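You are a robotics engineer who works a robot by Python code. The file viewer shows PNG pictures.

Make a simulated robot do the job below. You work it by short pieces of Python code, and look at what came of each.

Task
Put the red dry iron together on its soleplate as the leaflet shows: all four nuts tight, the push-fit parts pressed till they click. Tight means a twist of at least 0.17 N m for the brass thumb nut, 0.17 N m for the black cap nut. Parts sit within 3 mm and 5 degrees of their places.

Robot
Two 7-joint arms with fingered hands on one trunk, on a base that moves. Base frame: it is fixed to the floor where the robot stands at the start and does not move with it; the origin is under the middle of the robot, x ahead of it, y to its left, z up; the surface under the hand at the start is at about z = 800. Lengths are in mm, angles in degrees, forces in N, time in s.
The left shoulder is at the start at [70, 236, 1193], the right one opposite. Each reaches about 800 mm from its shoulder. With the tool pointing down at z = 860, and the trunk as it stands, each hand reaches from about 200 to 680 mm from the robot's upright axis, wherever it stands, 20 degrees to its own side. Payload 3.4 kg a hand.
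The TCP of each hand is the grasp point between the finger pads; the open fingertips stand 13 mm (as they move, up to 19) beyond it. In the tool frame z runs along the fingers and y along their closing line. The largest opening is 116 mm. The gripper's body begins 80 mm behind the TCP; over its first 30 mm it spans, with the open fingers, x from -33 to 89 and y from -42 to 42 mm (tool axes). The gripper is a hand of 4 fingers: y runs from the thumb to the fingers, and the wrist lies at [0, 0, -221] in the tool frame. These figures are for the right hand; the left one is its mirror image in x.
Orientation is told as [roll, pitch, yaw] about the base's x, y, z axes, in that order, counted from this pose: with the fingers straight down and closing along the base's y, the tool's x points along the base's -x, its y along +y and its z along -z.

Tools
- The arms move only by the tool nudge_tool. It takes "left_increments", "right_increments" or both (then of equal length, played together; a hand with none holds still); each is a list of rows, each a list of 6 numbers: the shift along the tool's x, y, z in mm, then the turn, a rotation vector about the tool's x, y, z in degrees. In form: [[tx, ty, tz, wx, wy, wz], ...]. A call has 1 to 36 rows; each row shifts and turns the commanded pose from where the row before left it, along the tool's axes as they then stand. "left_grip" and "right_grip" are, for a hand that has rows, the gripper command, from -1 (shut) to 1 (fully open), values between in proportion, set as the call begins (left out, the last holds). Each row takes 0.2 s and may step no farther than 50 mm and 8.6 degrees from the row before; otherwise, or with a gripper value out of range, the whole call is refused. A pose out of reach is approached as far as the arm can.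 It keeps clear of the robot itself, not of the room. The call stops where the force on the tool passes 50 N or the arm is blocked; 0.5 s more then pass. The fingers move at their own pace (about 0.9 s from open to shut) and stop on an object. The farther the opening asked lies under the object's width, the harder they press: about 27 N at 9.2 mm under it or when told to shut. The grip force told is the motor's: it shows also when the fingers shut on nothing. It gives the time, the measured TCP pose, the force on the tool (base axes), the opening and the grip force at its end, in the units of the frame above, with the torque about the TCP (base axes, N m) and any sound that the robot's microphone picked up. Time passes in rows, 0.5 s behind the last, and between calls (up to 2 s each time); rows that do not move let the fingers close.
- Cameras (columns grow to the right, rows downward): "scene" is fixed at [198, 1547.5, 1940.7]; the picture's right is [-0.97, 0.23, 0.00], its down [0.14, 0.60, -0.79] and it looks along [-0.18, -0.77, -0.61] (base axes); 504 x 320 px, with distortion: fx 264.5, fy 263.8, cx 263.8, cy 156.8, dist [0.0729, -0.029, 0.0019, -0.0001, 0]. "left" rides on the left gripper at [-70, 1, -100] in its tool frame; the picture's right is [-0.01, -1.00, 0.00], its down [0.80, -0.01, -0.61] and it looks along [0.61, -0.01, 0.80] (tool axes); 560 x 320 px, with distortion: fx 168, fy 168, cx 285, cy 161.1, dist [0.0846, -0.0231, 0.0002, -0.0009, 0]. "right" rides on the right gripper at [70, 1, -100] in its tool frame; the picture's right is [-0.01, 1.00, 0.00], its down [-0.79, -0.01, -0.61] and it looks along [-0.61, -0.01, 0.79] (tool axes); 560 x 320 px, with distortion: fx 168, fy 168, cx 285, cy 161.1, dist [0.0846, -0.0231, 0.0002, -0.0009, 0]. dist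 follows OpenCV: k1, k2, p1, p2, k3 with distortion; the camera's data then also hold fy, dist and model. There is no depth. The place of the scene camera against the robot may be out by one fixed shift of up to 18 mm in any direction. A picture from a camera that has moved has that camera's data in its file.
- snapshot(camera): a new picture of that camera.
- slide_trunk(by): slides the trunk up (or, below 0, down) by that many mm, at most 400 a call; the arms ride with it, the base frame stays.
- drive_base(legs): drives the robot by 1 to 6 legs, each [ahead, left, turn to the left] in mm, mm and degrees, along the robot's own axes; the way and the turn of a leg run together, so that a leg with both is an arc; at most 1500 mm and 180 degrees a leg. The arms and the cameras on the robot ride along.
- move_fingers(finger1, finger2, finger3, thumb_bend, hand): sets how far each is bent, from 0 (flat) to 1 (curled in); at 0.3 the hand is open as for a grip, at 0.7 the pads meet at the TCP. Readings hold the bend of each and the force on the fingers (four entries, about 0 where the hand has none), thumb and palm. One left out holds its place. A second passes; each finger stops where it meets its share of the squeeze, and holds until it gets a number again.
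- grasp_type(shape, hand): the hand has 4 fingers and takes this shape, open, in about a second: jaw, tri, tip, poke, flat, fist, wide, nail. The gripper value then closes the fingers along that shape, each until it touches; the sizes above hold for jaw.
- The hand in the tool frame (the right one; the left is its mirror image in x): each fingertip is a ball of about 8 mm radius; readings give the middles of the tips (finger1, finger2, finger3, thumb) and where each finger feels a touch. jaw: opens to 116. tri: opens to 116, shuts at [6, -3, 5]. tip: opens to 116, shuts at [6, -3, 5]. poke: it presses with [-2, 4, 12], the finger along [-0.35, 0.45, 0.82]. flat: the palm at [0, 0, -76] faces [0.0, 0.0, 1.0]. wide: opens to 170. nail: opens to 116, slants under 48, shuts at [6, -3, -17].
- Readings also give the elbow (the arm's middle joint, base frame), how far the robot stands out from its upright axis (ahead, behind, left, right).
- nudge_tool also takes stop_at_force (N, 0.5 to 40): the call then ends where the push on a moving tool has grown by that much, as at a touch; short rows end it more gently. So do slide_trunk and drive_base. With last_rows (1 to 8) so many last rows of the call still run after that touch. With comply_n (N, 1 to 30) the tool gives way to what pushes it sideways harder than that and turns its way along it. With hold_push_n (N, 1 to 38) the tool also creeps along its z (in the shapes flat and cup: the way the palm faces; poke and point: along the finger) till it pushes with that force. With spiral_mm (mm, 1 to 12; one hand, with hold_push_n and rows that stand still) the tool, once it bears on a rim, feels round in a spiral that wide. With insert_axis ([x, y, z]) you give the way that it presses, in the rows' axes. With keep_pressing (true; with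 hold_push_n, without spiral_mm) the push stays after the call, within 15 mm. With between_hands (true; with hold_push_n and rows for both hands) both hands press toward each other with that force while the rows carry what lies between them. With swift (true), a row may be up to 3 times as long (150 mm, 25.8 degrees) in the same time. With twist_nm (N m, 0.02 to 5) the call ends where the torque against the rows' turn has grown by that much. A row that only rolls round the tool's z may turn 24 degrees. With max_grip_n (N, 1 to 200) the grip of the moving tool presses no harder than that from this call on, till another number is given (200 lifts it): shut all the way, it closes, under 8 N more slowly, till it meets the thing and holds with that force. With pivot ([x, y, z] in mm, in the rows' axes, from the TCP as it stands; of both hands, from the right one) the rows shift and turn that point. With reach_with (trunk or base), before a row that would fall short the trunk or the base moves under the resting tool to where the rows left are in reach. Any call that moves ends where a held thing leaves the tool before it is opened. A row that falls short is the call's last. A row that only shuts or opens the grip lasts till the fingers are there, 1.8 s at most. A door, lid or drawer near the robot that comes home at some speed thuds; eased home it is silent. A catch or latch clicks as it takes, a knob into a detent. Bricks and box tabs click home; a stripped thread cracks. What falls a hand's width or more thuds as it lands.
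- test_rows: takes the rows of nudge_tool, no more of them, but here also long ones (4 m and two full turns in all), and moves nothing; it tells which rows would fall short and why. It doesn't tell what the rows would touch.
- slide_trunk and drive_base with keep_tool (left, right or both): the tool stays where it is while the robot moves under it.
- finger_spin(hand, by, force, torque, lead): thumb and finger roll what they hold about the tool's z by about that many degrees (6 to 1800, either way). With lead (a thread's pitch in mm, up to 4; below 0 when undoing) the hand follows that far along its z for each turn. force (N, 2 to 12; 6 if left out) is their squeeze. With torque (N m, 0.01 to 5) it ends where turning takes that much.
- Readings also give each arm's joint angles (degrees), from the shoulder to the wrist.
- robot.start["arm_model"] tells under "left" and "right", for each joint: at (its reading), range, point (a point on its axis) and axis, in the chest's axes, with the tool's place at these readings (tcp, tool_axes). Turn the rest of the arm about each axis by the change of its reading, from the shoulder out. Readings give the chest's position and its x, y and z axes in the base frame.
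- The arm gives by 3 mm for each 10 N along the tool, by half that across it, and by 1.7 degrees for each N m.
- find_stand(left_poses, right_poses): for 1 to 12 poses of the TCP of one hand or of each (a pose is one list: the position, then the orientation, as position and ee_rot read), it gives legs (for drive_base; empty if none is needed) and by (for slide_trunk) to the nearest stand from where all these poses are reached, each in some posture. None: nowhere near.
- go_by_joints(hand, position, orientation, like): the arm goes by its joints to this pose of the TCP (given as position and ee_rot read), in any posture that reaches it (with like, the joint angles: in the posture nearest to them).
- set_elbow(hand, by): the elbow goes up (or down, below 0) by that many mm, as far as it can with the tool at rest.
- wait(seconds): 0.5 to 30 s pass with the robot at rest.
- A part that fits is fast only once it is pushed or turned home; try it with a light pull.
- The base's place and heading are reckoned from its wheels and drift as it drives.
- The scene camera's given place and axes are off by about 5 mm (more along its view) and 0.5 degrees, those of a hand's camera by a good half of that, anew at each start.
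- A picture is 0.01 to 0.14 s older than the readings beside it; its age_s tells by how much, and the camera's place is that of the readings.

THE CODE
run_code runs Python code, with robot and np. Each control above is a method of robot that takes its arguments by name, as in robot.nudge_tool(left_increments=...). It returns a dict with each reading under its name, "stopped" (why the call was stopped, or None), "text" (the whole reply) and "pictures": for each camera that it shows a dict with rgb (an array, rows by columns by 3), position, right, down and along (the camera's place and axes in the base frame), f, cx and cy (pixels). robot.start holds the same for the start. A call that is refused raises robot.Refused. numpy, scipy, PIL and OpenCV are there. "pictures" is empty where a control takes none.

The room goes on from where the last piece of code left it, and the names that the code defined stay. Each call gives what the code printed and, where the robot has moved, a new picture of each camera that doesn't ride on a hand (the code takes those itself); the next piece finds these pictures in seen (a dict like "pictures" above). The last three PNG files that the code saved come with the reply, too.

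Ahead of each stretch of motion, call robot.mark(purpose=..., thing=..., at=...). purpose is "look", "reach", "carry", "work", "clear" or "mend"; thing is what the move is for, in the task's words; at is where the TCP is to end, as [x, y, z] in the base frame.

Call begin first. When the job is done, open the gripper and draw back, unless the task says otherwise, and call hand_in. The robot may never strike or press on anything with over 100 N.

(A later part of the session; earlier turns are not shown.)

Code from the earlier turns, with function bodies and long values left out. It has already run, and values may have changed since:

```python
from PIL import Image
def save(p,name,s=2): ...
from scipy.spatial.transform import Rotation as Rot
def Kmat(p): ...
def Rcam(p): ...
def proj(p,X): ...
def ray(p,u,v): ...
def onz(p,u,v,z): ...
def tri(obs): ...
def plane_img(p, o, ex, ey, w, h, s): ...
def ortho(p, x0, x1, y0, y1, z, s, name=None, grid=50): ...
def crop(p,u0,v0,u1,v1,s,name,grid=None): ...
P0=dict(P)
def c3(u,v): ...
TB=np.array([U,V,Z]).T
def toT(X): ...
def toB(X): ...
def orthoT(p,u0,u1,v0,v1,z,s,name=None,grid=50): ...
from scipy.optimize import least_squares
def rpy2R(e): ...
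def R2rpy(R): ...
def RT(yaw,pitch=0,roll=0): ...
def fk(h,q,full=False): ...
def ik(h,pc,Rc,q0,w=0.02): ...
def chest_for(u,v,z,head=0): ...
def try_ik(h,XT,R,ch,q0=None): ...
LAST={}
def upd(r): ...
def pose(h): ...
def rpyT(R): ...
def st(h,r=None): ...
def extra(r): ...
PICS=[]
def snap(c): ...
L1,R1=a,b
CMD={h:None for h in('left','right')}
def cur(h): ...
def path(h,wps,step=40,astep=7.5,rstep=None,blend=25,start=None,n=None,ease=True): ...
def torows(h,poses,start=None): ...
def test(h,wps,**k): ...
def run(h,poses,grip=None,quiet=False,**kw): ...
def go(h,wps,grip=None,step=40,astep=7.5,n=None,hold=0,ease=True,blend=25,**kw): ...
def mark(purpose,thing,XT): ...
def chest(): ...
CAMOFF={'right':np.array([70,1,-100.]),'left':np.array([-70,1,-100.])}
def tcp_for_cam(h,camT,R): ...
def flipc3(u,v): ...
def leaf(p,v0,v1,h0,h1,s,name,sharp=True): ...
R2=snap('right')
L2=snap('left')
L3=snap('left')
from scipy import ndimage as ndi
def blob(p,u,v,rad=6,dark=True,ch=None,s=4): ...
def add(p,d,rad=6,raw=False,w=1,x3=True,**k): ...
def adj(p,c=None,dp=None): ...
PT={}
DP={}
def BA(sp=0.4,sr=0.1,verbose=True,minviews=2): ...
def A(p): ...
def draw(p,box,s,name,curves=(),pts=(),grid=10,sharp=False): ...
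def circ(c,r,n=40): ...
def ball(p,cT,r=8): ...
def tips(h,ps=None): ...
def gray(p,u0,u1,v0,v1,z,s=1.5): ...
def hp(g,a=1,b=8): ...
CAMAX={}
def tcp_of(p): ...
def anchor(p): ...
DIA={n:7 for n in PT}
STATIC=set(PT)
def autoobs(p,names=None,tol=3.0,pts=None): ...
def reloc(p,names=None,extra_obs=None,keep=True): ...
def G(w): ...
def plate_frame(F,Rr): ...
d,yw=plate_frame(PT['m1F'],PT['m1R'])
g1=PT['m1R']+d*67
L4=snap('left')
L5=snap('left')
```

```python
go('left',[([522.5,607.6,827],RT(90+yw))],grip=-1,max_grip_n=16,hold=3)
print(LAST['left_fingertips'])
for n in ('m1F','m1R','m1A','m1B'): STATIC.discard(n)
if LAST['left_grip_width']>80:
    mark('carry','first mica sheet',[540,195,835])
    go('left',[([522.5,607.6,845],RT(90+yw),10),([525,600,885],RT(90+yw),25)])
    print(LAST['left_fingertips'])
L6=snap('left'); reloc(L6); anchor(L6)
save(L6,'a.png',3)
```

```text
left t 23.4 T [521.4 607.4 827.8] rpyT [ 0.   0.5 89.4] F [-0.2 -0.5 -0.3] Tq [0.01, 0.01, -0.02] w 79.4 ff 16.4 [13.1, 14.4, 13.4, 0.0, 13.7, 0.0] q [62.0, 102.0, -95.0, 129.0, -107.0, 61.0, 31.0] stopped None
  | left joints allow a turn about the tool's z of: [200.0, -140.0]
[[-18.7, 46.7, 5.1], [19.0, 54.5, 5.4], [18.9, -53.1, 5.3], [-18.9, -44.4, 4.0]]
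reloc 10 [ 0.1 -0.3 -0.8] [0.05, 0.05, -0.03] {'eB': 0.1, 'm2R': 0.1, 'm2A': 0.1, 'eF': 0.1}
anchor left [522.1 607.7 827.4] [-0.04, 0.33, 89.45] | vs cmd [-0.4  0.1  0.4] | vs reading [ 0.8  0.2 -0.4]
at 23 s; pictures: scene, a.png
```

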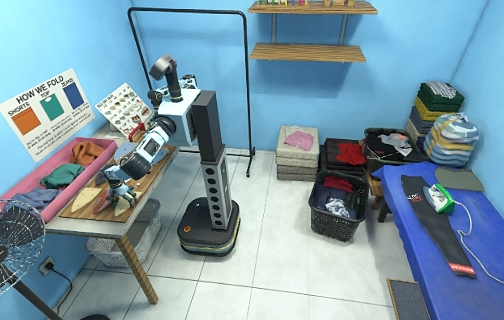

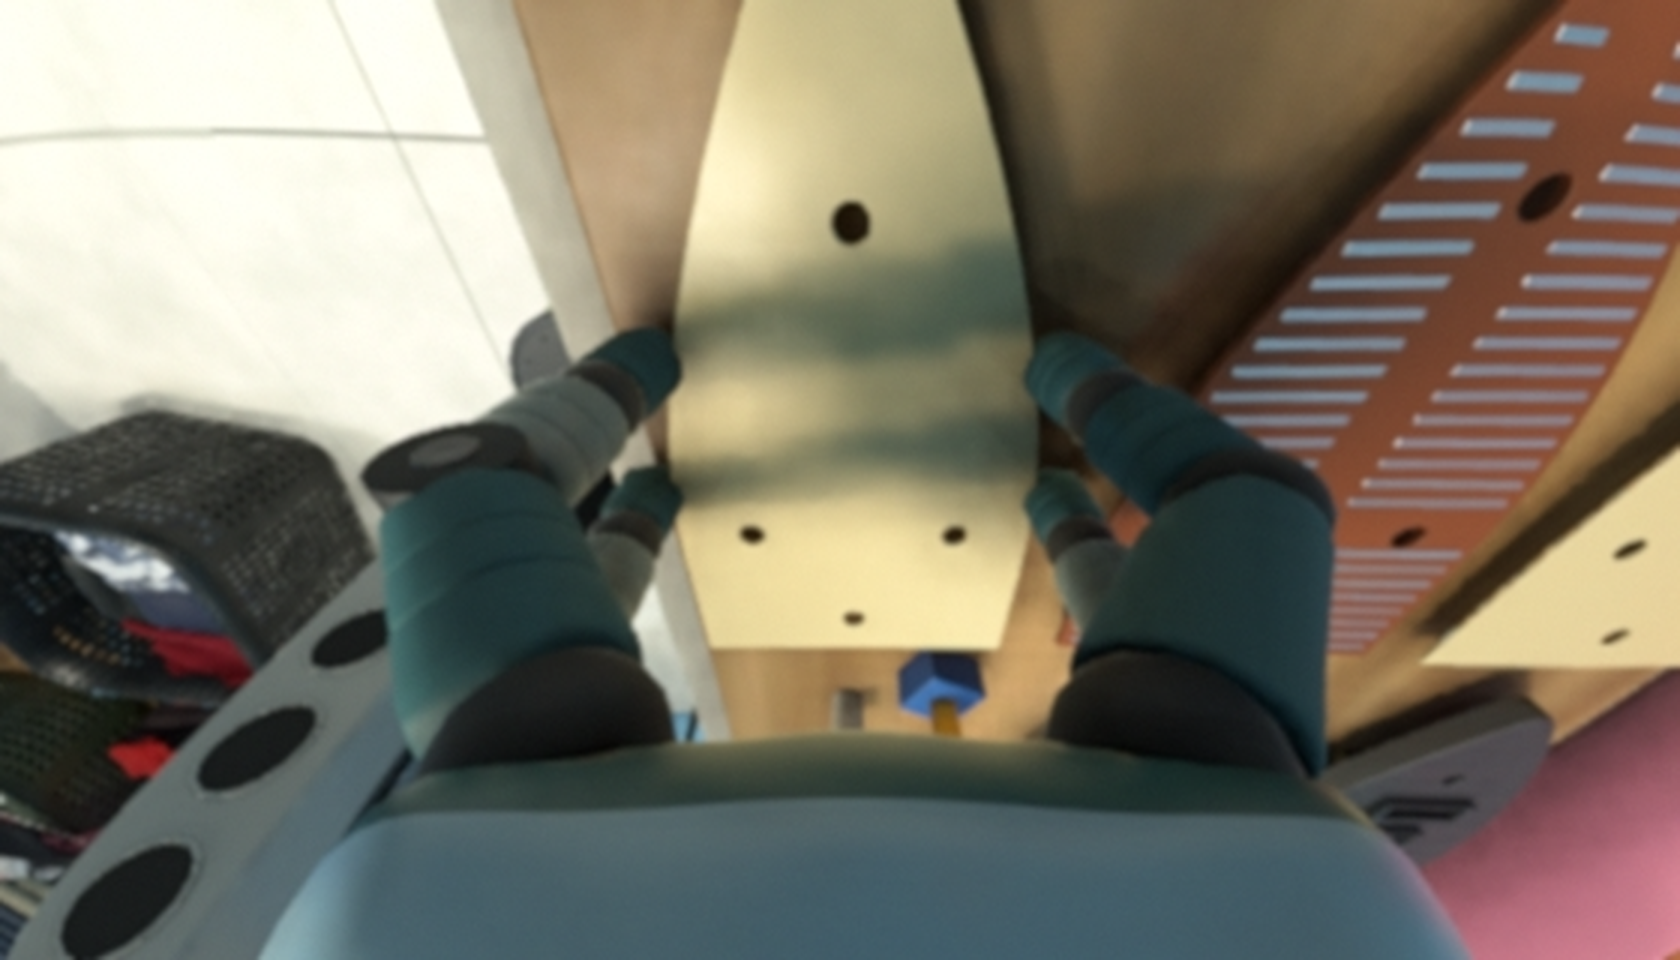

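```python
mark('carry','first mica sheet',[540,195,835])
go('left',[([522.5,607.6,845],RT(90+yw),10),([526,590,895],RT(90+yw),25)])
print(LAST['left_fingertips'])
L7=snap('left'); reloc(L7); anchor(L7)
save(L7,'a.png',3)
# plate model: x along the plate to the tip (from the rear hole), y to the plate's left, z up
MOD4={'R':[0,0,0],'F':[117.6,0,0],'A':[37.9,28.9,0],'B':[37.9,-28.9,0]}
def heldfit(p,mod,T0=None,uv0=None,zprior=None,dia=None,tol=8,tiltsd=3.0,verbose=True):
    """pose of a held plate in the tool frame. returns (t,Rm): model->tool"""
    q=A(p); t,R=tcp_of(p); ns=list(mod); M=np.array([mod[n] for n in ns],float)
    t0,Rm0=T0
    ob={}
    for n,m in zip(ns,M):
        X=t+R@(t0+Rm0@m); uv=proj(q,X)
        if uv0 and n in uv0: uv=np.array(uv0[n])
        c=proj(q,X+toB(circ([0,0,0],(dia or {}).get(n,7)/2))); rad=np.linalg.norm(c-proj(q,X),axis=1).max()*1.35+2.5
        u,v=blob(p,*uv,rad+3); u,v=blob(p,u,v,rad)
        if np.hypot(u-uv[0],v-uv[1])<tol: ob[n]=(u,v)
    ns=list(ob);M=np.array([mod[n] for n in ns],float);m=np.array([ob[n] for n in ns])
    def un(x): return t0+x[:3],Rot.from_rotvec(np.radians(x[3:])).as_matrix()@Rm0
    def f(x):
        tt,Rm=un(x); return np.r_[((proj(q,t+(tt+M@Rm.T)@R.T)-m)/0.15).ravel(),x/[10,10,zprior or 5,tiltsd,tiltsd,10]]
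    s=least_squares(f,np.zeros(6)); sd=np.sqrt(np.diag(np.linalg.inv(s.jac.T@s.jac)))
    tt,Rm=un(s.x)
    if verbose: print('held: d',np.round(s.x,2).tolist(),'sd',np.round(sd,2).tolist(),'res',np.round(s.fun[:-6]*.15,2).tolist(),{n:np.round(tt+Rm@np.array(mod[n]),1).tolist() for n in mod})
    return tt,Rm
RmL=np.array([[-1,0,0],[0,1,0],[0,0,-1.]])   # left hand, yaw 90: plate x = -tool x, plate y(-u) = tool y
H=heldfit(L6,MOD4,(np.array([69,0,2.5]),RmL))
H=heldfit(L7,MOD4,(np.array([69,0,2.5]),RmL))
```

```text
left t 25.0 T [524.7 588.3 896.1] rpyT [-0.  -0.2 88.9] F [ 0.1 -0.2  0.1] Tq [0.02, 0.02, 0.0] w 79.2 ff 16.1 [13.3, 13.8, 13.2, 0.0, 13.7, 0.0] q [68.0, 106.0, -87.0, 137.0, -100.0, 73.0, 32.0] stopped None
  | left joints allow a turn about the tool's z of: [200.0, -140.0]
[[-18.7, 46.7, 5.1], [19.0, 54.5, 5.4], [19.2, -51.5, 5.8], [-18.9, -44.4, 4.0]]
reloc 11 [ 0.8 -1.  -0.7] [0.02, -0.01, -0.0] {'eB': 0.2, 'm2R': 0.0, 'm2A': 0.1, 'tL': 0.1, 'eF': 0.1, 'pF': 0.1, 'tR': 0.1, 'm2B': 0.0, 'tC': 0.1}
anchor left [525.9 588.8 895.9] [-0.0, -0.3, 89.06] | vs cmd [-0.1 -1.2  0.9] | vs reading [ 1.2  0.5 -0.2]
held: d [1.31, 0.44, 1.08, 0.16, -0.24, -0.48] sd [0.15, 0.1, 0.15, 0.26, 0.34, 0.07] res [-0.01, -0.03, -0.0, -0.03, 0.06, 0.04, -0.05, 0.03] {'R': [70.3, 0.4, 3.6], 'F': [-47.3, 1.4, 3.1], 'A': [32.6, 29.7, 3.5], 'B': [32.2, -28.1, 3.3]}
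held: d [2.27, 0.65, 1.65, -0.42, -0.0, -0.33] sd [0.16, 0.1, 0.15, 0.26, 0.34, 0.07] res [0.03, -0.08, 0.01, -0.08, 0.14, 0.09, -0.18, 0.1] {'R': [71.3, 0.7, 4.1], 'F': [-46.3, 1.3, 4.1], 'A': [33.5, 29.8, 3.9], 'B': [33.2, -28.0, 4.4]}
at 25 s; pictures: scene, a.png
```

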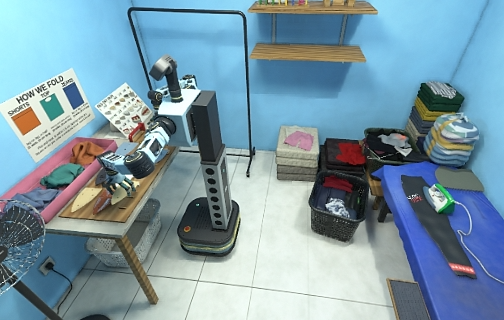

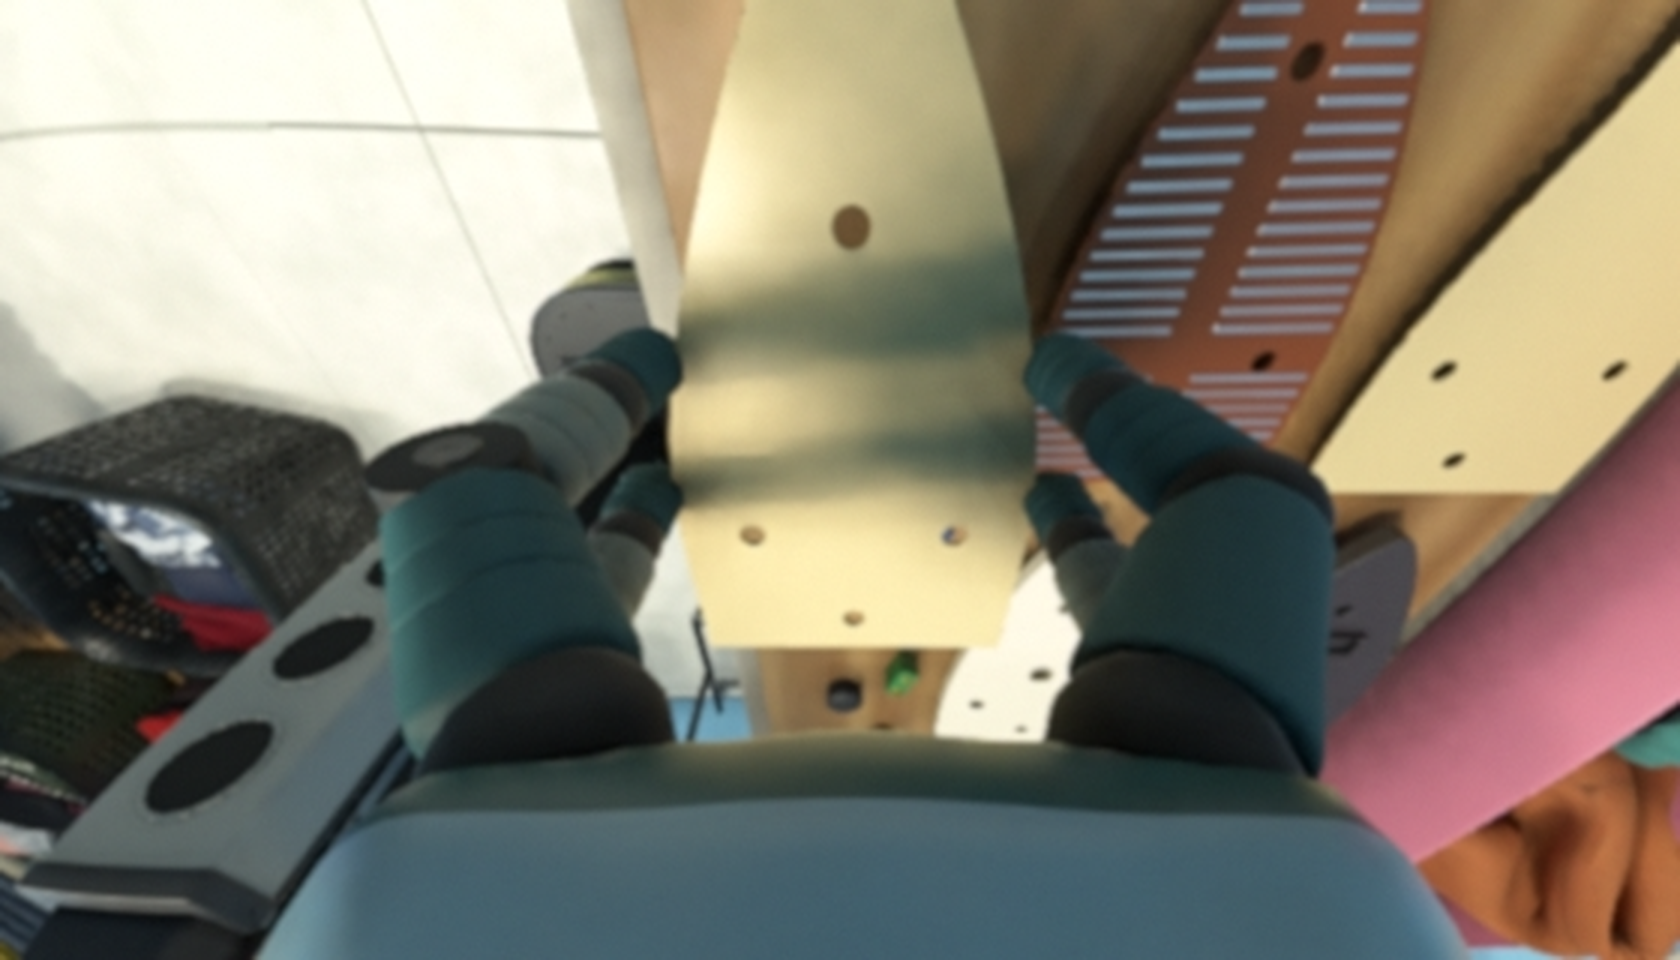

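```python
def panel(ims,name,cols=None):
    cols=cols or len(ims); w=max(i.width for i in ims);h=max(i.height for i in ims); rows=-(-len(ims)//cols)
    o=Image.new('RGB',(w*cols,h*rows))
    for k,i in enumerate(ims): o.paste(i,((k%cols)*w,(k//cols)*h))
    o.save(name)
R4=snap('right'); reloc(R4)
panel([crop(R4,248,152,332,250,9,None,10),crop(R2,364,118,452,205,9,None,10)],'a.png')
panel([crop(L1,335,110,435,170,8,None,10),crop(L2,305,175,370,240,11,None,10)],'b.png')
P0['right']['cam']='right';P0['left']['cam']='left'
panel([crop(P0['right'],275,100,375,180,8,None,10),crop(P0['left'],420,0,520,60,8,None,10)],'c.png')
```

```text
reloc 12 [-0.4  1.3 -0.5] [0.0, 0.04, 0.07] {'spR': 0.1, 'nut2': 0.1, 'tC': 0.2, 'nut1': 0.1}
at 25 s; pictures: a.png, b.png, c.png
```

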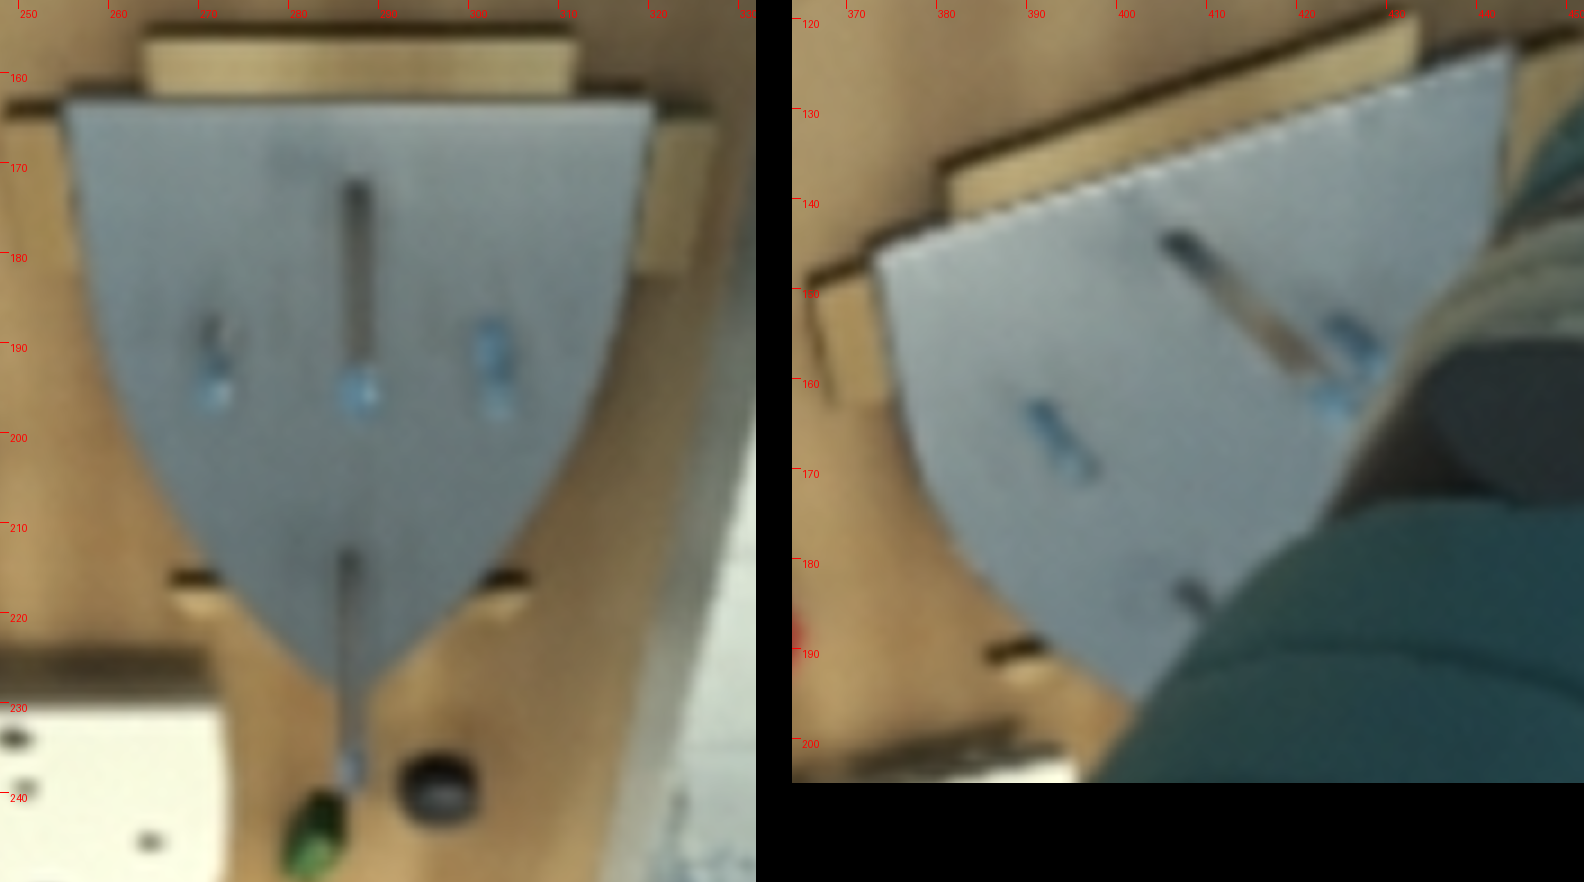

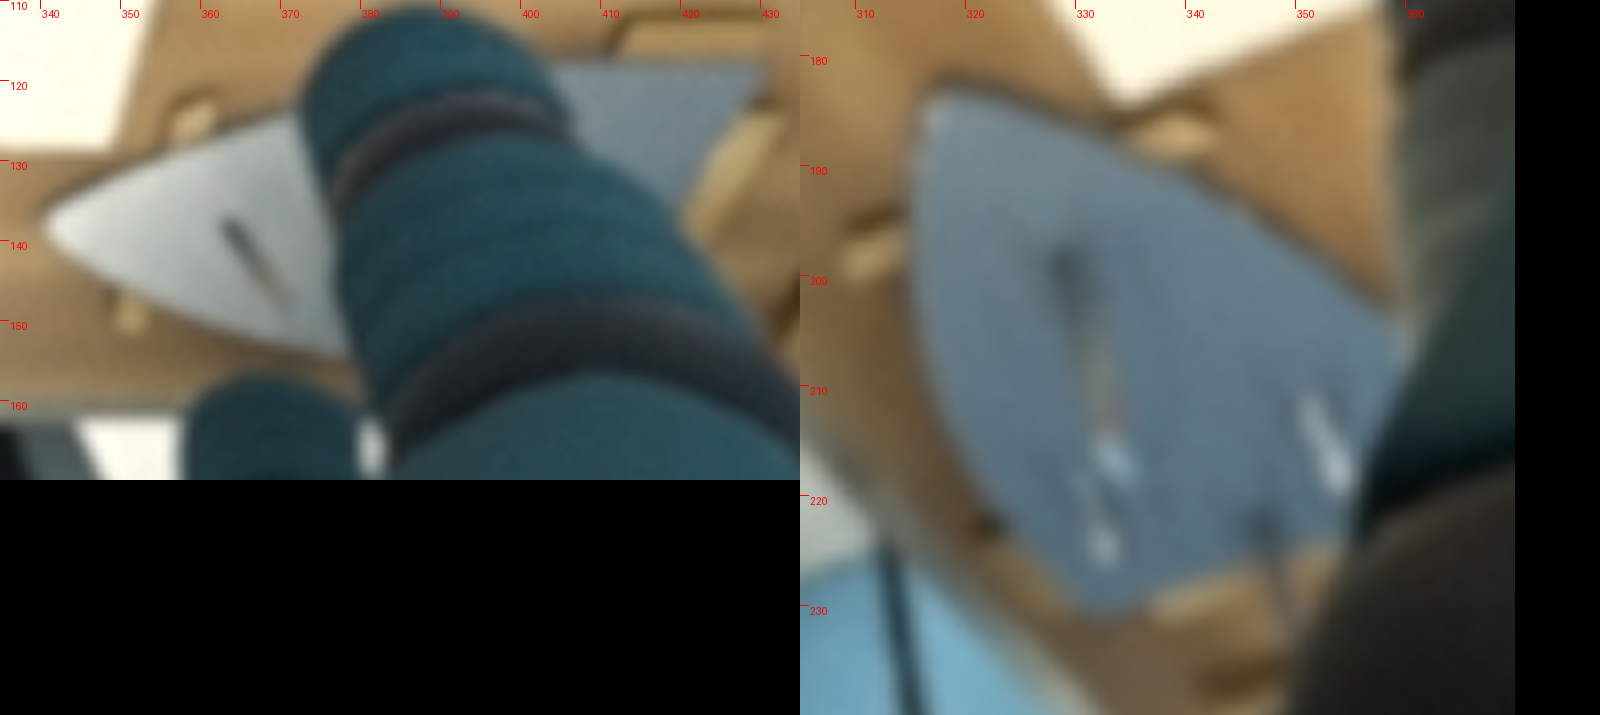

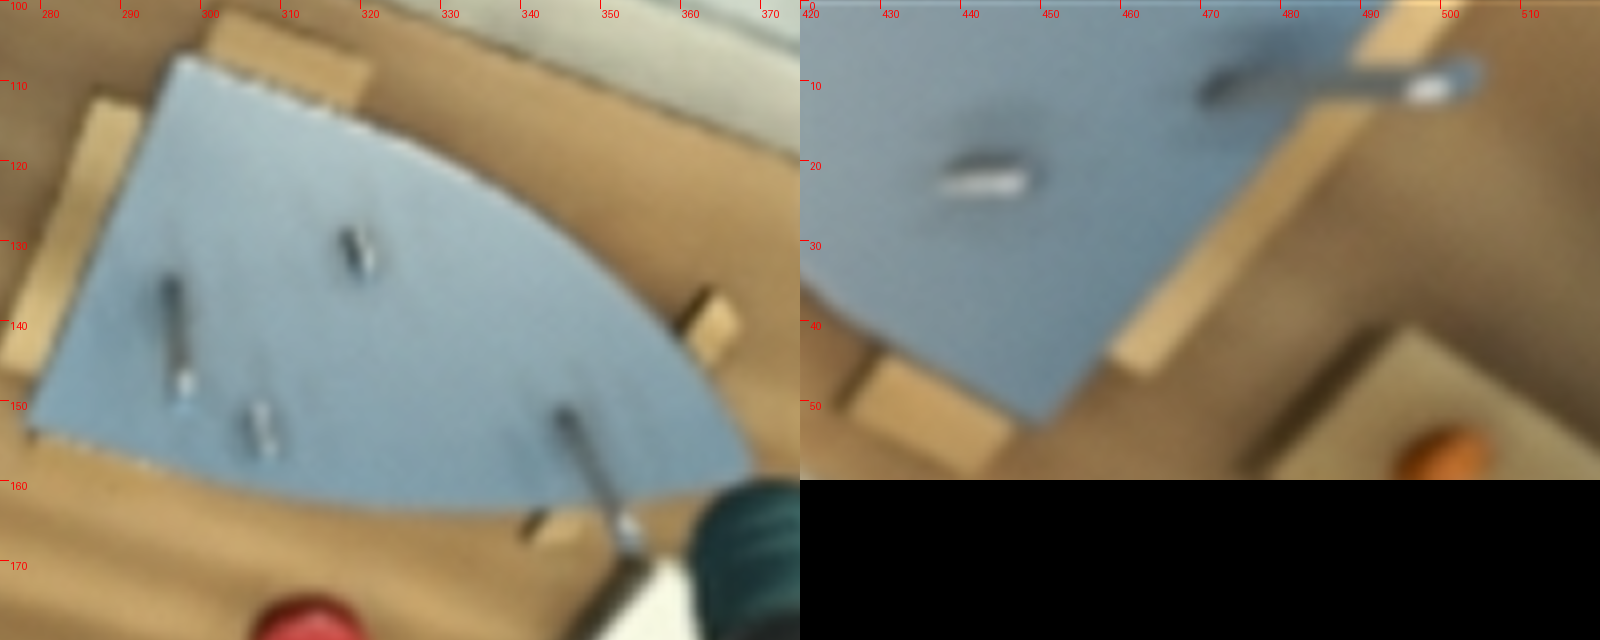

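```python
so=[(R4,'sB',255.2,163.3),(R4,'sA',320.6,163.4),(R2,'sB',373.0,146.0),(R2,'sA',444.2,123.0),(L1,'sB',430.7,117.8),(L1,'sT',340.5,138.4),(L2,'sT',317,182),(R1,'sB',275,10.7),
(R4,'R',287.5,173.0),(R4,'F',286.7,213.6),(R4,'B',271.3,188),(R4,'A',302.4,188.3),(R2,'R',406.6,144.8),(R2,'B',391.3,163.4),(R2,'A',424.3,154),(R2,'F',407.7,183.4),(L1,'F',363.9,138.3),(L2,'F',328.8,198.6),
(R4,'Rt',288,197),(R4,'Ft',287,239),(L2,'Ft',334.4,218.2),(R2,'Rt',424.8,164),(R4,'Bt',271.8,197),(R4,'At',303.2,197.6),(R2,'Bt',397,170.3),(L2,'Bt',354.2,219),(L2,'At',333,225.5)]
def solemodel(x):
    u,v,z,yw,rear,hw,tip,hl,hs=x
    M={k:np.array(m,float) for k,m in MOD4.items()}; M.update(sA=[-rear,hw,0],sB=[-rear,-hw,0],sT=[tip,0,0],Rt=[0,0,hl],Ft=[117.6,0,hl],At=[37.9,28.9,hs],Bt=[37.9,-28.9,hs])
    Rm=Rot.from_euler('z',90+yw,degrees=True).as_matrix()
    return {k:np.array([u,v,z])+Rm@np.array(m,float) for k,m in M.items()}
def f(x):
    M=solemodel(x); return np.concatenate([(proj(A(p),toB(M[n]))-[u,v])*(0.5 if n[-1]=='t' else 1) for p,n,u,v in so])
s=least_squares(f,[540,125,820,0,22,56,175,50,20],loss='soft_l1',f_scale=0.4); print(np.round(s.x,2).tolist()); SOLE=solemodel(s.x); SX=s.x
for (p,n,u,v),e in zip(so,s.fun.reshape(-1,2)): print(p['id'],n,e,end='; ')
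print(SOLE)
print(0.4*np.sqrt(np.diag(np.linalg.inv(s.jac.T@s.jac))))
```

```text
[539.28, 124.52, 820.13, -0.44, 22.64, 55.76, 181.06, 55.26, 22.18]
12 sB [0.  0.1]; 12 sA [-0.1  0.2]; 4 sB [0.2 0.4]; 4 sA [0.  0.1]; 0 sB [ 0.3 -0.1]; 0 sT [-1.3 -0.4]; 6 sT [0.3 1.3]; 1 sB [-0.4  0.1]; 12 R [0.2 0.4]; 12 F [ 0.4 -0.1]; 12 B [1.2 0.1]; 12 A [ 0.1 -0.1]; 4 R [-0. -0.]; 4 B [-0.4 -0.2]; 4 A [-0.3 -0.2]; 4 F [ 0.1 -0.4]; 0 F [-0.5 -0.2]; 6 F [ 0.1 -0. ]; 12 Rt [0.  0.2]; 12 Ft [ 0.2 -0.3]; 6 Ft [-0.1 -0. ]; 4 Rt [ 0.3 -0.1]; 12 Bt [-0.   0.1]; 12 At [ 0.1 -0.2]; 4 Bt [-0.3  0.1]; 6 Bt [ 0.2 -0. ]; 6 At [0.2 0.1]; {'R': array([539.3, 124.5, 820.1]), 'F': array([540.2, 242.1, 820.1]), 'A': array([510.7, 162.6, 820.1]), 'B': array([568.5, 162.2, 820.1]), 'sA': array([483.3, 102.3, 820.1]), 'sB': array([594.9, 101.4, 820.1]), 'sT': array([540.7, 305.6, 820.1]), 'Rt': array([539.3, 124.5, 875.4]), 'Ft': array([540.2, 242.1, 875.4]), 'At': array([510.7, 162.6, 842.3]), 'Bt': array([568.5, 162.2, 842.3])}
[0.2 0.5 0.4 0.2 0.6 0.3 2.7 1.  1. ]
at 25 s; pictures: none, as the robot has not moved
```

```python
def place_pose(H,orig,yaw,z):
    """TCP pose that puts the held model's origin at orig(u,v), height z, level, model x along +v turned by yaw"""
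    tt,Rm=H; Rw=TB@Rot.from_euler('z',90+yaw,degrees=True).as_matrix()
    R=Rw@Rm.T; return toT(toB([orig[0],orig[1],z])-R@tt),R
SY=SX[3]
X,R=place_pose(H,SOLE['R'],SY,881); print(X,rpyT(R))
mark('carry','first mica sheet',X-[0,0,55])
go('left',[([X[0],X[1]+40,900],R,45),(X,R,25)])
L8=snap('left'); reloc(L8); anchor(L8); R5=snap('right'); DP[R5['id']]=DP[R4['id']]
print(R5['position']-R4['position'])
save(L8,'a.png',3); crop(R5,230,140,345,280,8,'b.png',10)
```

```text
[540.9 195.8 885.2] [-0.4  0.  89.2]
OFF by [ -7.7 262.2  11.8]
left t 26.3 T [533.2 458.  897. ] rpyT [ 0.1 -0.2 89. ] F [ 0.5  0.3 -0.5] Tq [-0.02, -0.01, 0.01] w 79.1 ff 15.7 [13.2, 13.8, 13.2, 0.0, 13.7, 0.0] q [67.0, 81.0, -86.0, 144.0, -107.0, 82.0, 63.0] stopped None
  | left hand out of reach, approached as far as the arm can: row 4 (row 4: joint 4 at its end (1 is at the shoulder); short by 22.0 mm and 0.0 degrees)
  | left joints allow a turn about the tool's z of: [230.0, -110.0]
reloc 13 [-0.4  0.7 -1.6] [0.09, 0.1, -0.02] {'pB': 0.3, 'tHF': 0.2, 'tHR': 0.2, 'pF': 0.1}
anchor left [532.8 459.1 896.9] [0.11, -0.16, 89.03] | vs cmd [ -8.1 263.3  11.8] | vs reading [-0.4  1.1 -0.1]
[-0.3  0.  -0.2]
at 26 s; pictures: scene, a.png, b.png
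```

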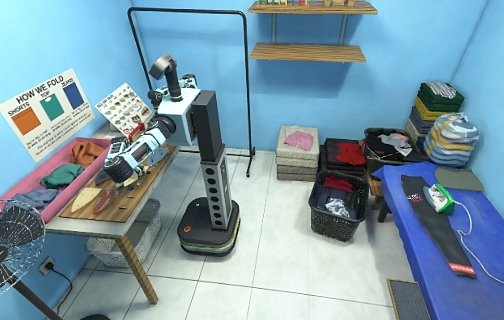

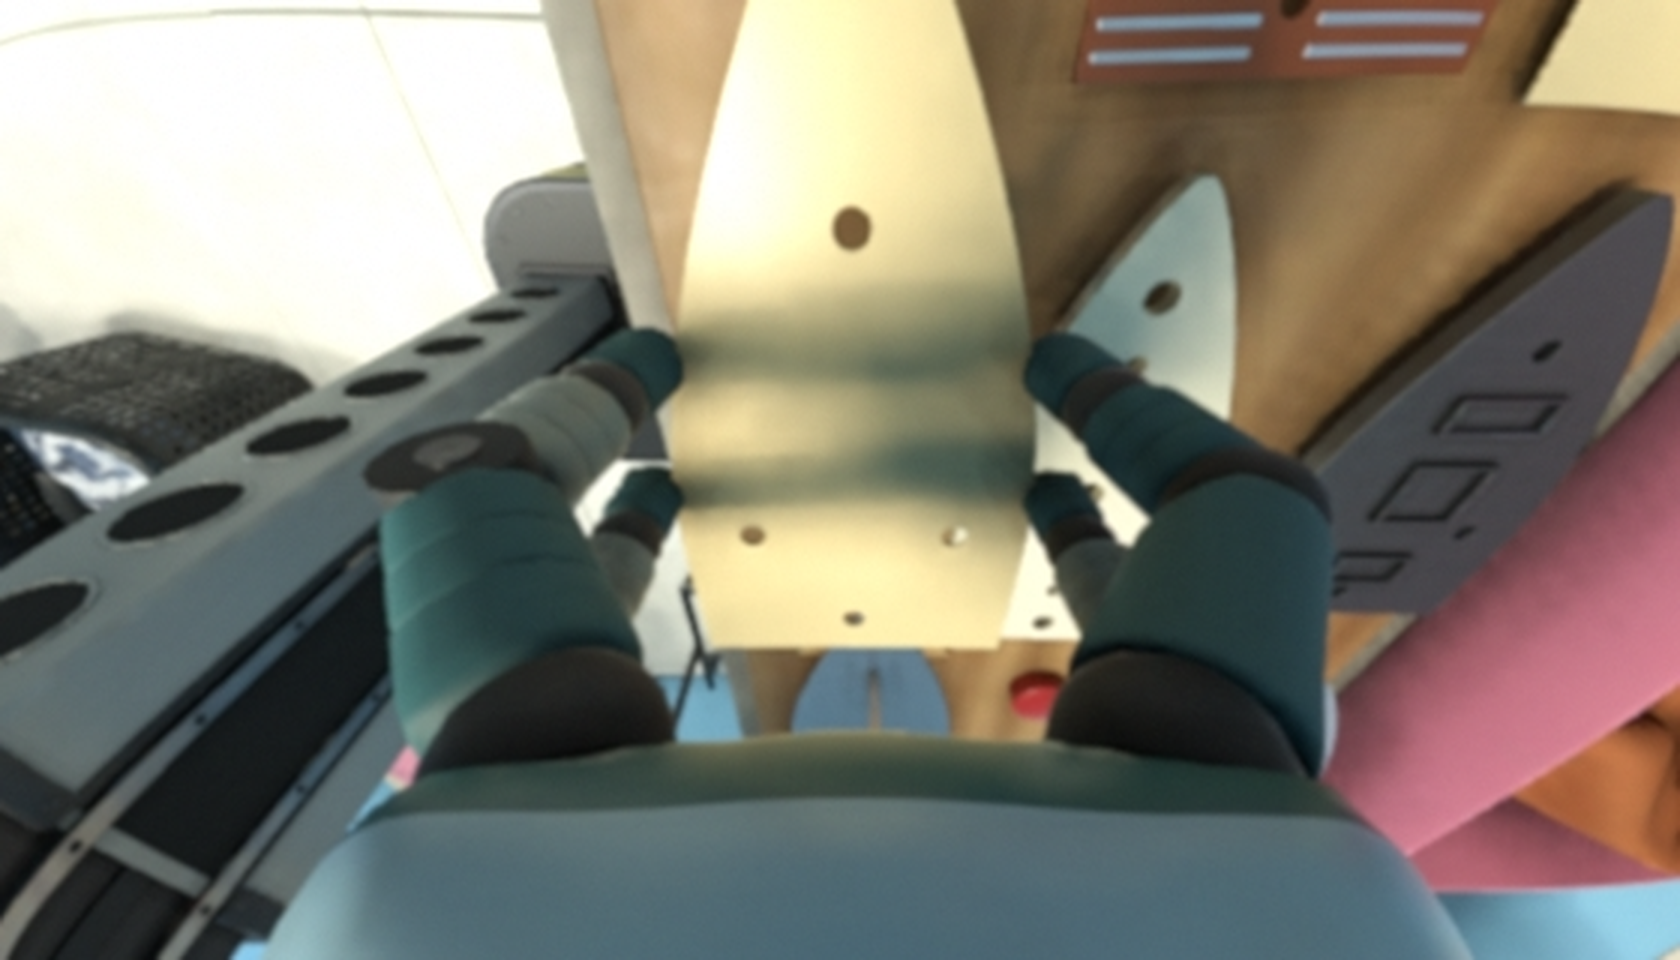

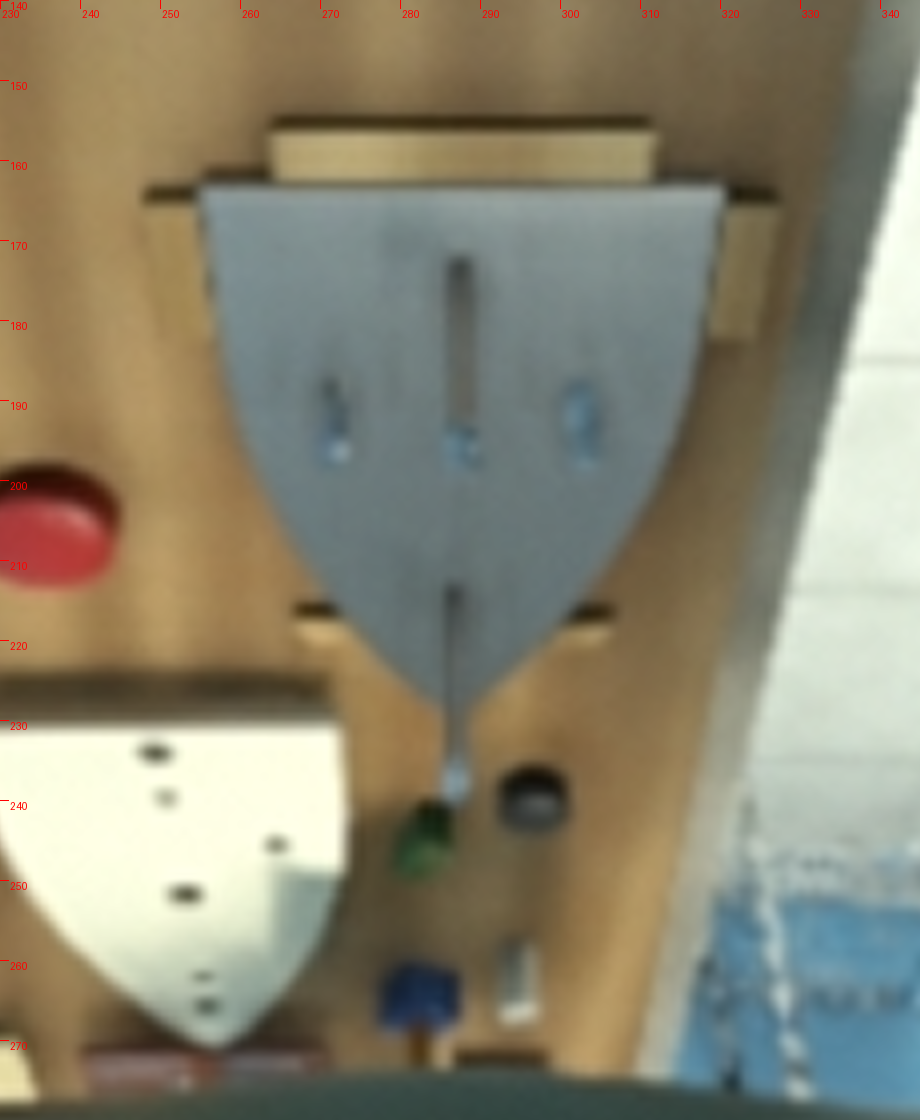

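```python
_run=run
def run(h,poses,grip=None,quiet=False,check=True,**kw):
    if check:
        t=robot.test_rows(**{h+'_increments':torows(h,poses)})['text']
        if not t.startswith('every row is in reach'): raise RuntimeError(t)
    return _run(h,poses,grip,quiet,**kw)
H=heldfit(L8,MOD4,H)
X,R=place_pose(H,SOLE['R'],SY,881); print(X,rpyT(R))
go('left',[([565,400,900],R,45),([555,300,900],R,45),([X[0],X[1]+30,897],R,45),(X,R,25)])
L9=snap('left'); reloc(L9); anchor(L9); R5=snap('right'); DP[R5['id']]=DP[R4['id']]
save(L9,'a.png',3); crop(R5,230,140,345,280,8,'b.png',10)
```

```text
held: d [-0.15, -0.05, -0.08, 1.36, -0.69, 0.02] sd [0.55, 0.14, 0.46, 1.25, 1.11, 0.07] res [-0.03, -0.01, -0.0, -0.01, 0.03, 0.02] {'R': [71.1, 0.6, 4.1], 'F': [-46.5, 1.3, 2.7], 'A': [33.4, 29.7, 4.1], 'B': [33.1, -28.1, 3.1]}
[540.9 195.7 884.2] [ 0.9  0.7 89.2]
left t 28.6 T [542.2 192.8 881.9] rpyT [ 1.1  0.7 89.5] F [ 0.6 -0.6  0. ] Tq [0.02, 0.02, 0.0] w 78.9 ff 16.6 [13.1, 13.7, 13.1, 0.1, 13.6, 0.1] q [70.0, 17.0, -90.0, 116.0, -109.0, 92.0, 98.0] stopped None
  | left joints allow a turn about the tool's z of: [270.0, -90.0]
reloc 15 [-0.7 -0.6  0.2] [-0.04, 0.02, -0.07] {'cR': 0.4, 'cC': 0.1}
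anchor left [542.  192.9 882.9] [1.04, 0.75, 89.48] | vs cmd [ 1.1 -2.7 -1.3] | vs reading [-0.3  0.2  1. ]
at 29 s; pictures: scene, a.png, b.png
```

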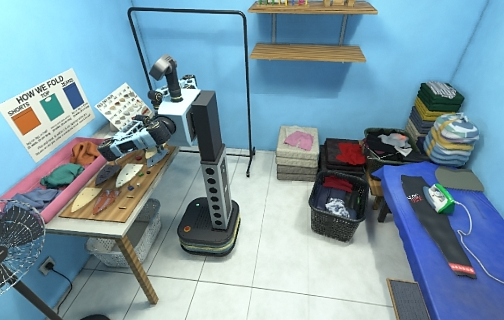

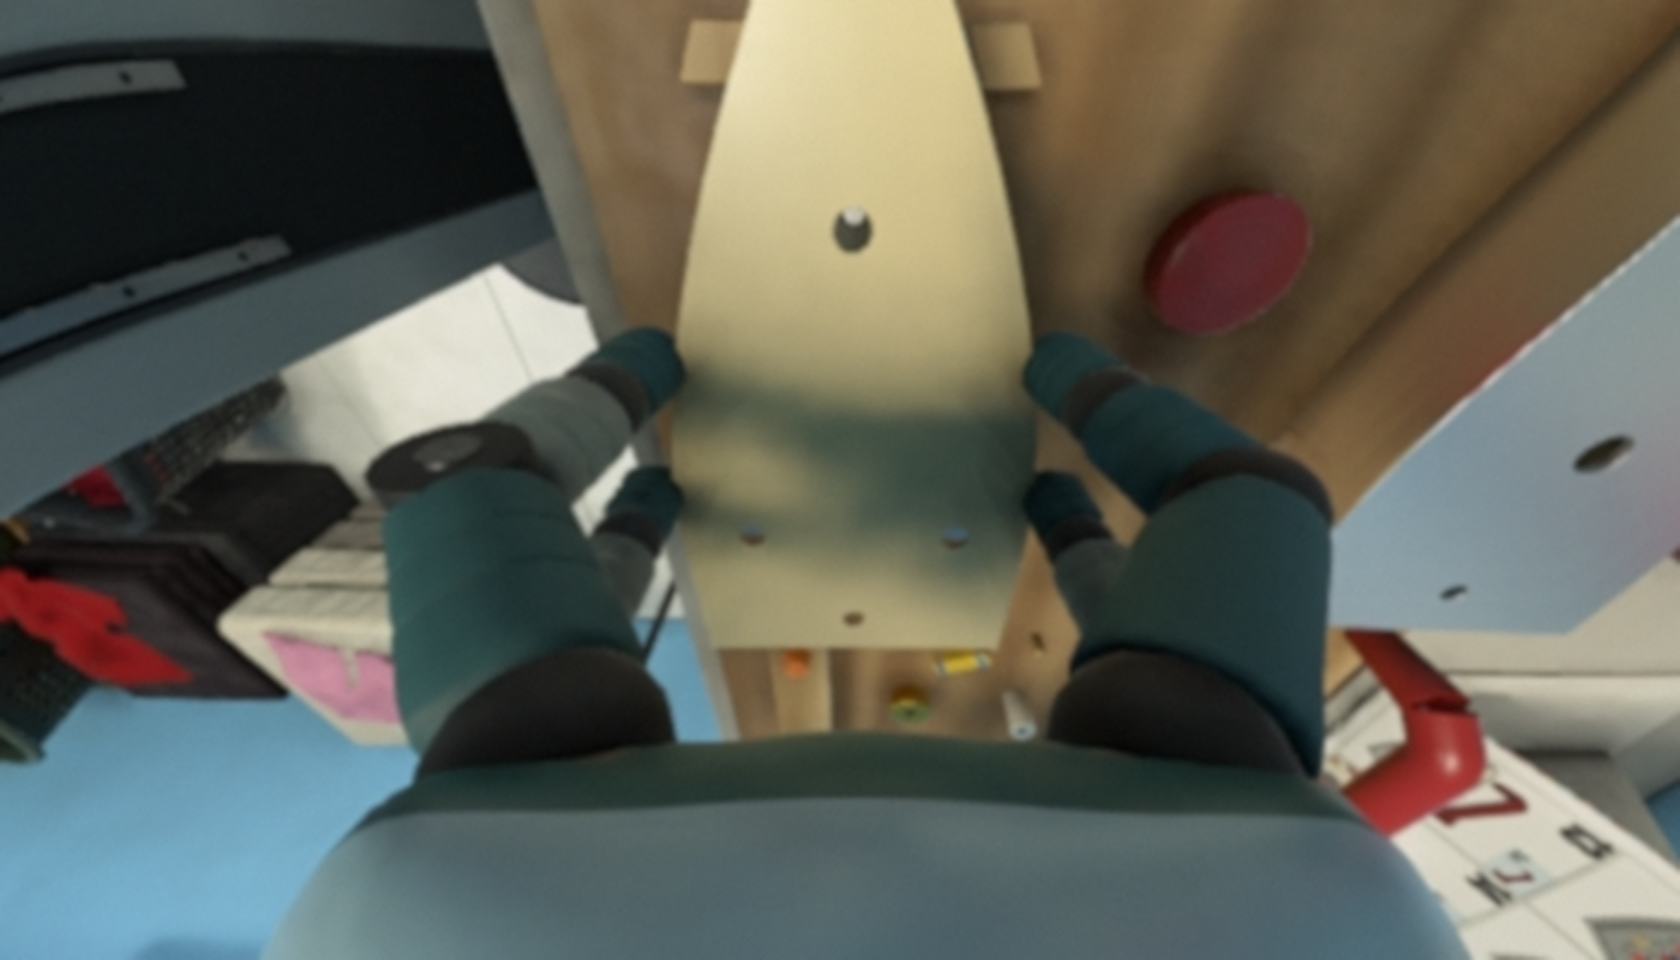

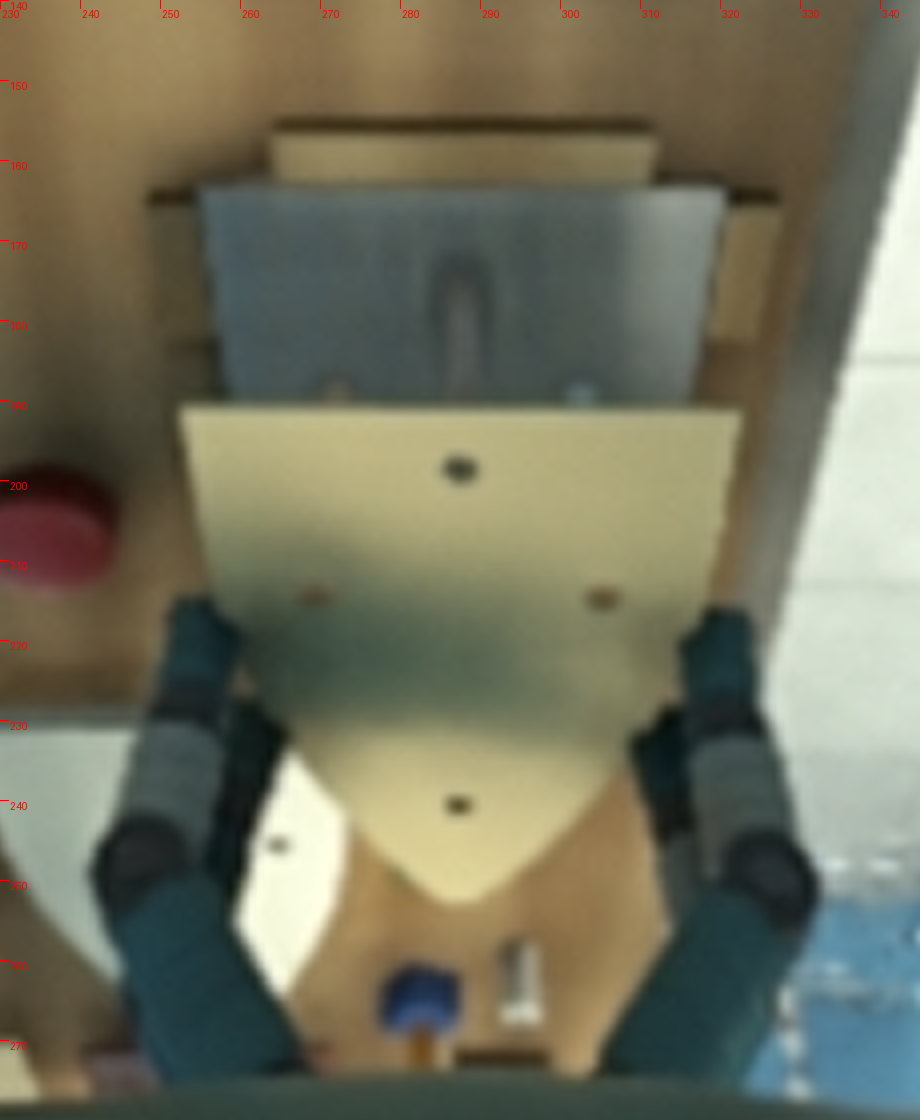

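```python
def holeobs(p,Wpts,dia=None,tol=5):
    q=A(p); ob={}
    for n,X in Wpts.items():
        uv=proj(q,toB(X))
        if np.isnan(uv).any(): continue
        rad=np.linalg.norm(proj(q,toB(circ(X,(dia or {}).get(n,7)/2)))-uv,axis=1).max()*1.35+2.2
        try:
            u,v=blob(p,*uv,rad+2); u,v=blob(p,u,v,rad)
        except Exception: continue
        if np.hypot(u-uv[0],v-uv[1])<tol: ob[n]=(u,v)
    return ob
def worldpts(p,H,mod):
    t,R=tcp_of(p); return {n:toT(t+R@(H[0]+H[1]@np.array(m,float))) for n,m in mod.items()}
def show(d): return {k:np.round(v,1).tolist() for k,v in d.items()}
Wl=worldpts(L9,H,MOD4); print('left  ',show(Wl))
obr=holeobs(R5,Wl); obl=holeobs(L9,Wl)
print('right at same z',{n:toT(onz(A(R5),*obr[n],Wl[n][2])) for n in obr})
print('left at same z',{n:toT(onz(A(L9),*obl[n],Wl[n][2])) for n in obl})
print('tri',{n:toT(tri([(A(R5),*obr[n]),(A(L9),*obl[n])])[0]) for n in obr if n in obl})
tipuv=blob(L9,*c3(853,216),3.5,dark=False); print(tipuv,toT(onz(A(L9),*tipuv,875)))
draw(A(L9),(265,55,305,95),20,'a.png',[circ(Wl['F'],3.5),circ(SOLE['Ft'],2.5)])
```

```text
left   {'R': [540.6, 121.8, 879.8], 'F': [541.1, 239.4, 879.7], 'A': [511.9, 159.8, 879.8], 'B': [569.7, 159.6, 879.7]}
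right at same z {'R': array([539.6, 121.9, 879.8]), 'F': array([539.5, 242.1, 879.7]), 'A': array([510.1, 162.2, 879.8])}
left at same z {'R': array([540.7, 121.7, 879.8]), 'F': array([541.1, 238.4, 879.7]), 'A': array([511.3, 159.1, 879.8]), 'B': array([571.7, 159.2, 879.7])}
tri {'R': array([540.1, 121.8, 879.9]), 'F': array([540.3, 238.8, 881.3]), 'A': array([511. , 160.2, 881. ])}
(283.73575975077614, 70.02730552122914) [541.1 241.4 875. ]
at 29 s; pictures: a.png
```

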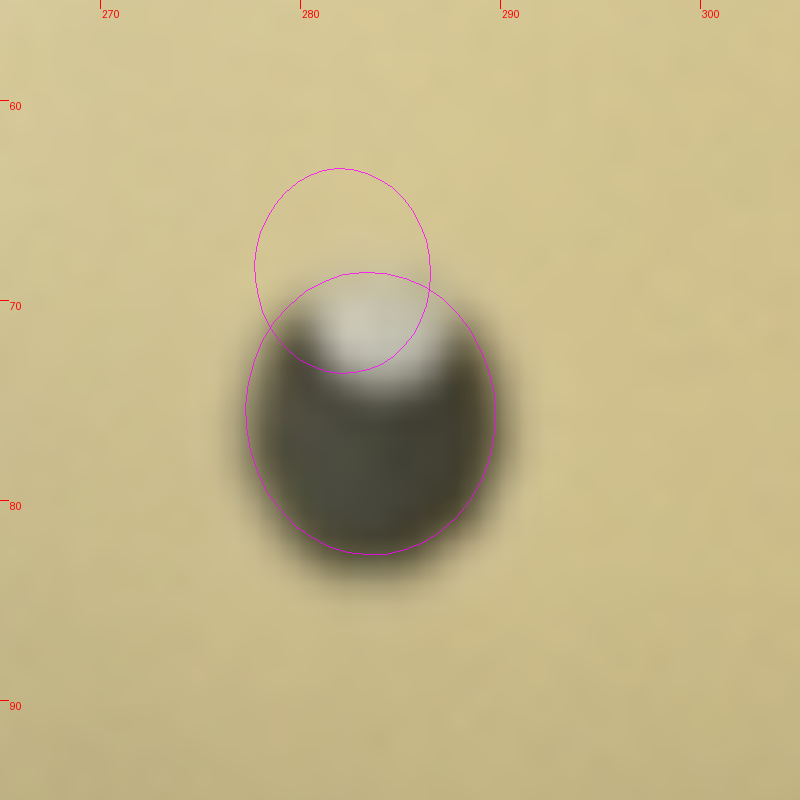

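```python
t,R=cur('left'); X=toT(t); R=RT(89.45,0.1,0.6)
go('left',[(X+[-0.1,2.0,-1.0],R,3),(X+[-0.1,2.0,-10],R,3),([X[0]-0.1,X[1]+2.0,834],R,5)],stop_at_force=3,ease=False,blend=0)
L10=snap('left'); reloc(L10); anchor(L10); R6=snap('right'); DP[R6['id']]=DP[R4['id']]
save(L10,'a.png',3); crop(R6,230,140,345,280,8,'b.png',10)
```

```text
left t 29.8 T [542.4 195.6 881.3] rpyT [ 0.7  0.4 89.4] F [-0.   0.3 -1.2] Tq [-0.02, 0.0, 0.01] w 78.4 ff 16.1 [13.5, 15.0, 14.3, 0.0, 14.3, 0.0] q [71.0, 17.0, -91.0, 116.0, -109.0, 92.0, 99.0] stopped stopped in row 4 (left hand): the force on the tool changed by as much as was asked; the commanded pose now lies on the row's line, as far along as the tool got
  | left joints allow a turn about the tool's z of: [270.0, -80.0]
  | stopped in row 4 (left hand): the force on the tool changed by as much as was asked; the commanded pose now lies on the row's line, as far along as the tool got
reloc 17 [-2.  -1.2 -0. ] [-0.02, 0.03, -0.08] {'cR': 0.1}
anchor left [541.2 195.  882.3] [0.64, 0.13, 89.53] | vs cmd None | vs reading [-1.3 -0.6  1. ]
at 30 s; pictures: scene, a.png, b.png
```

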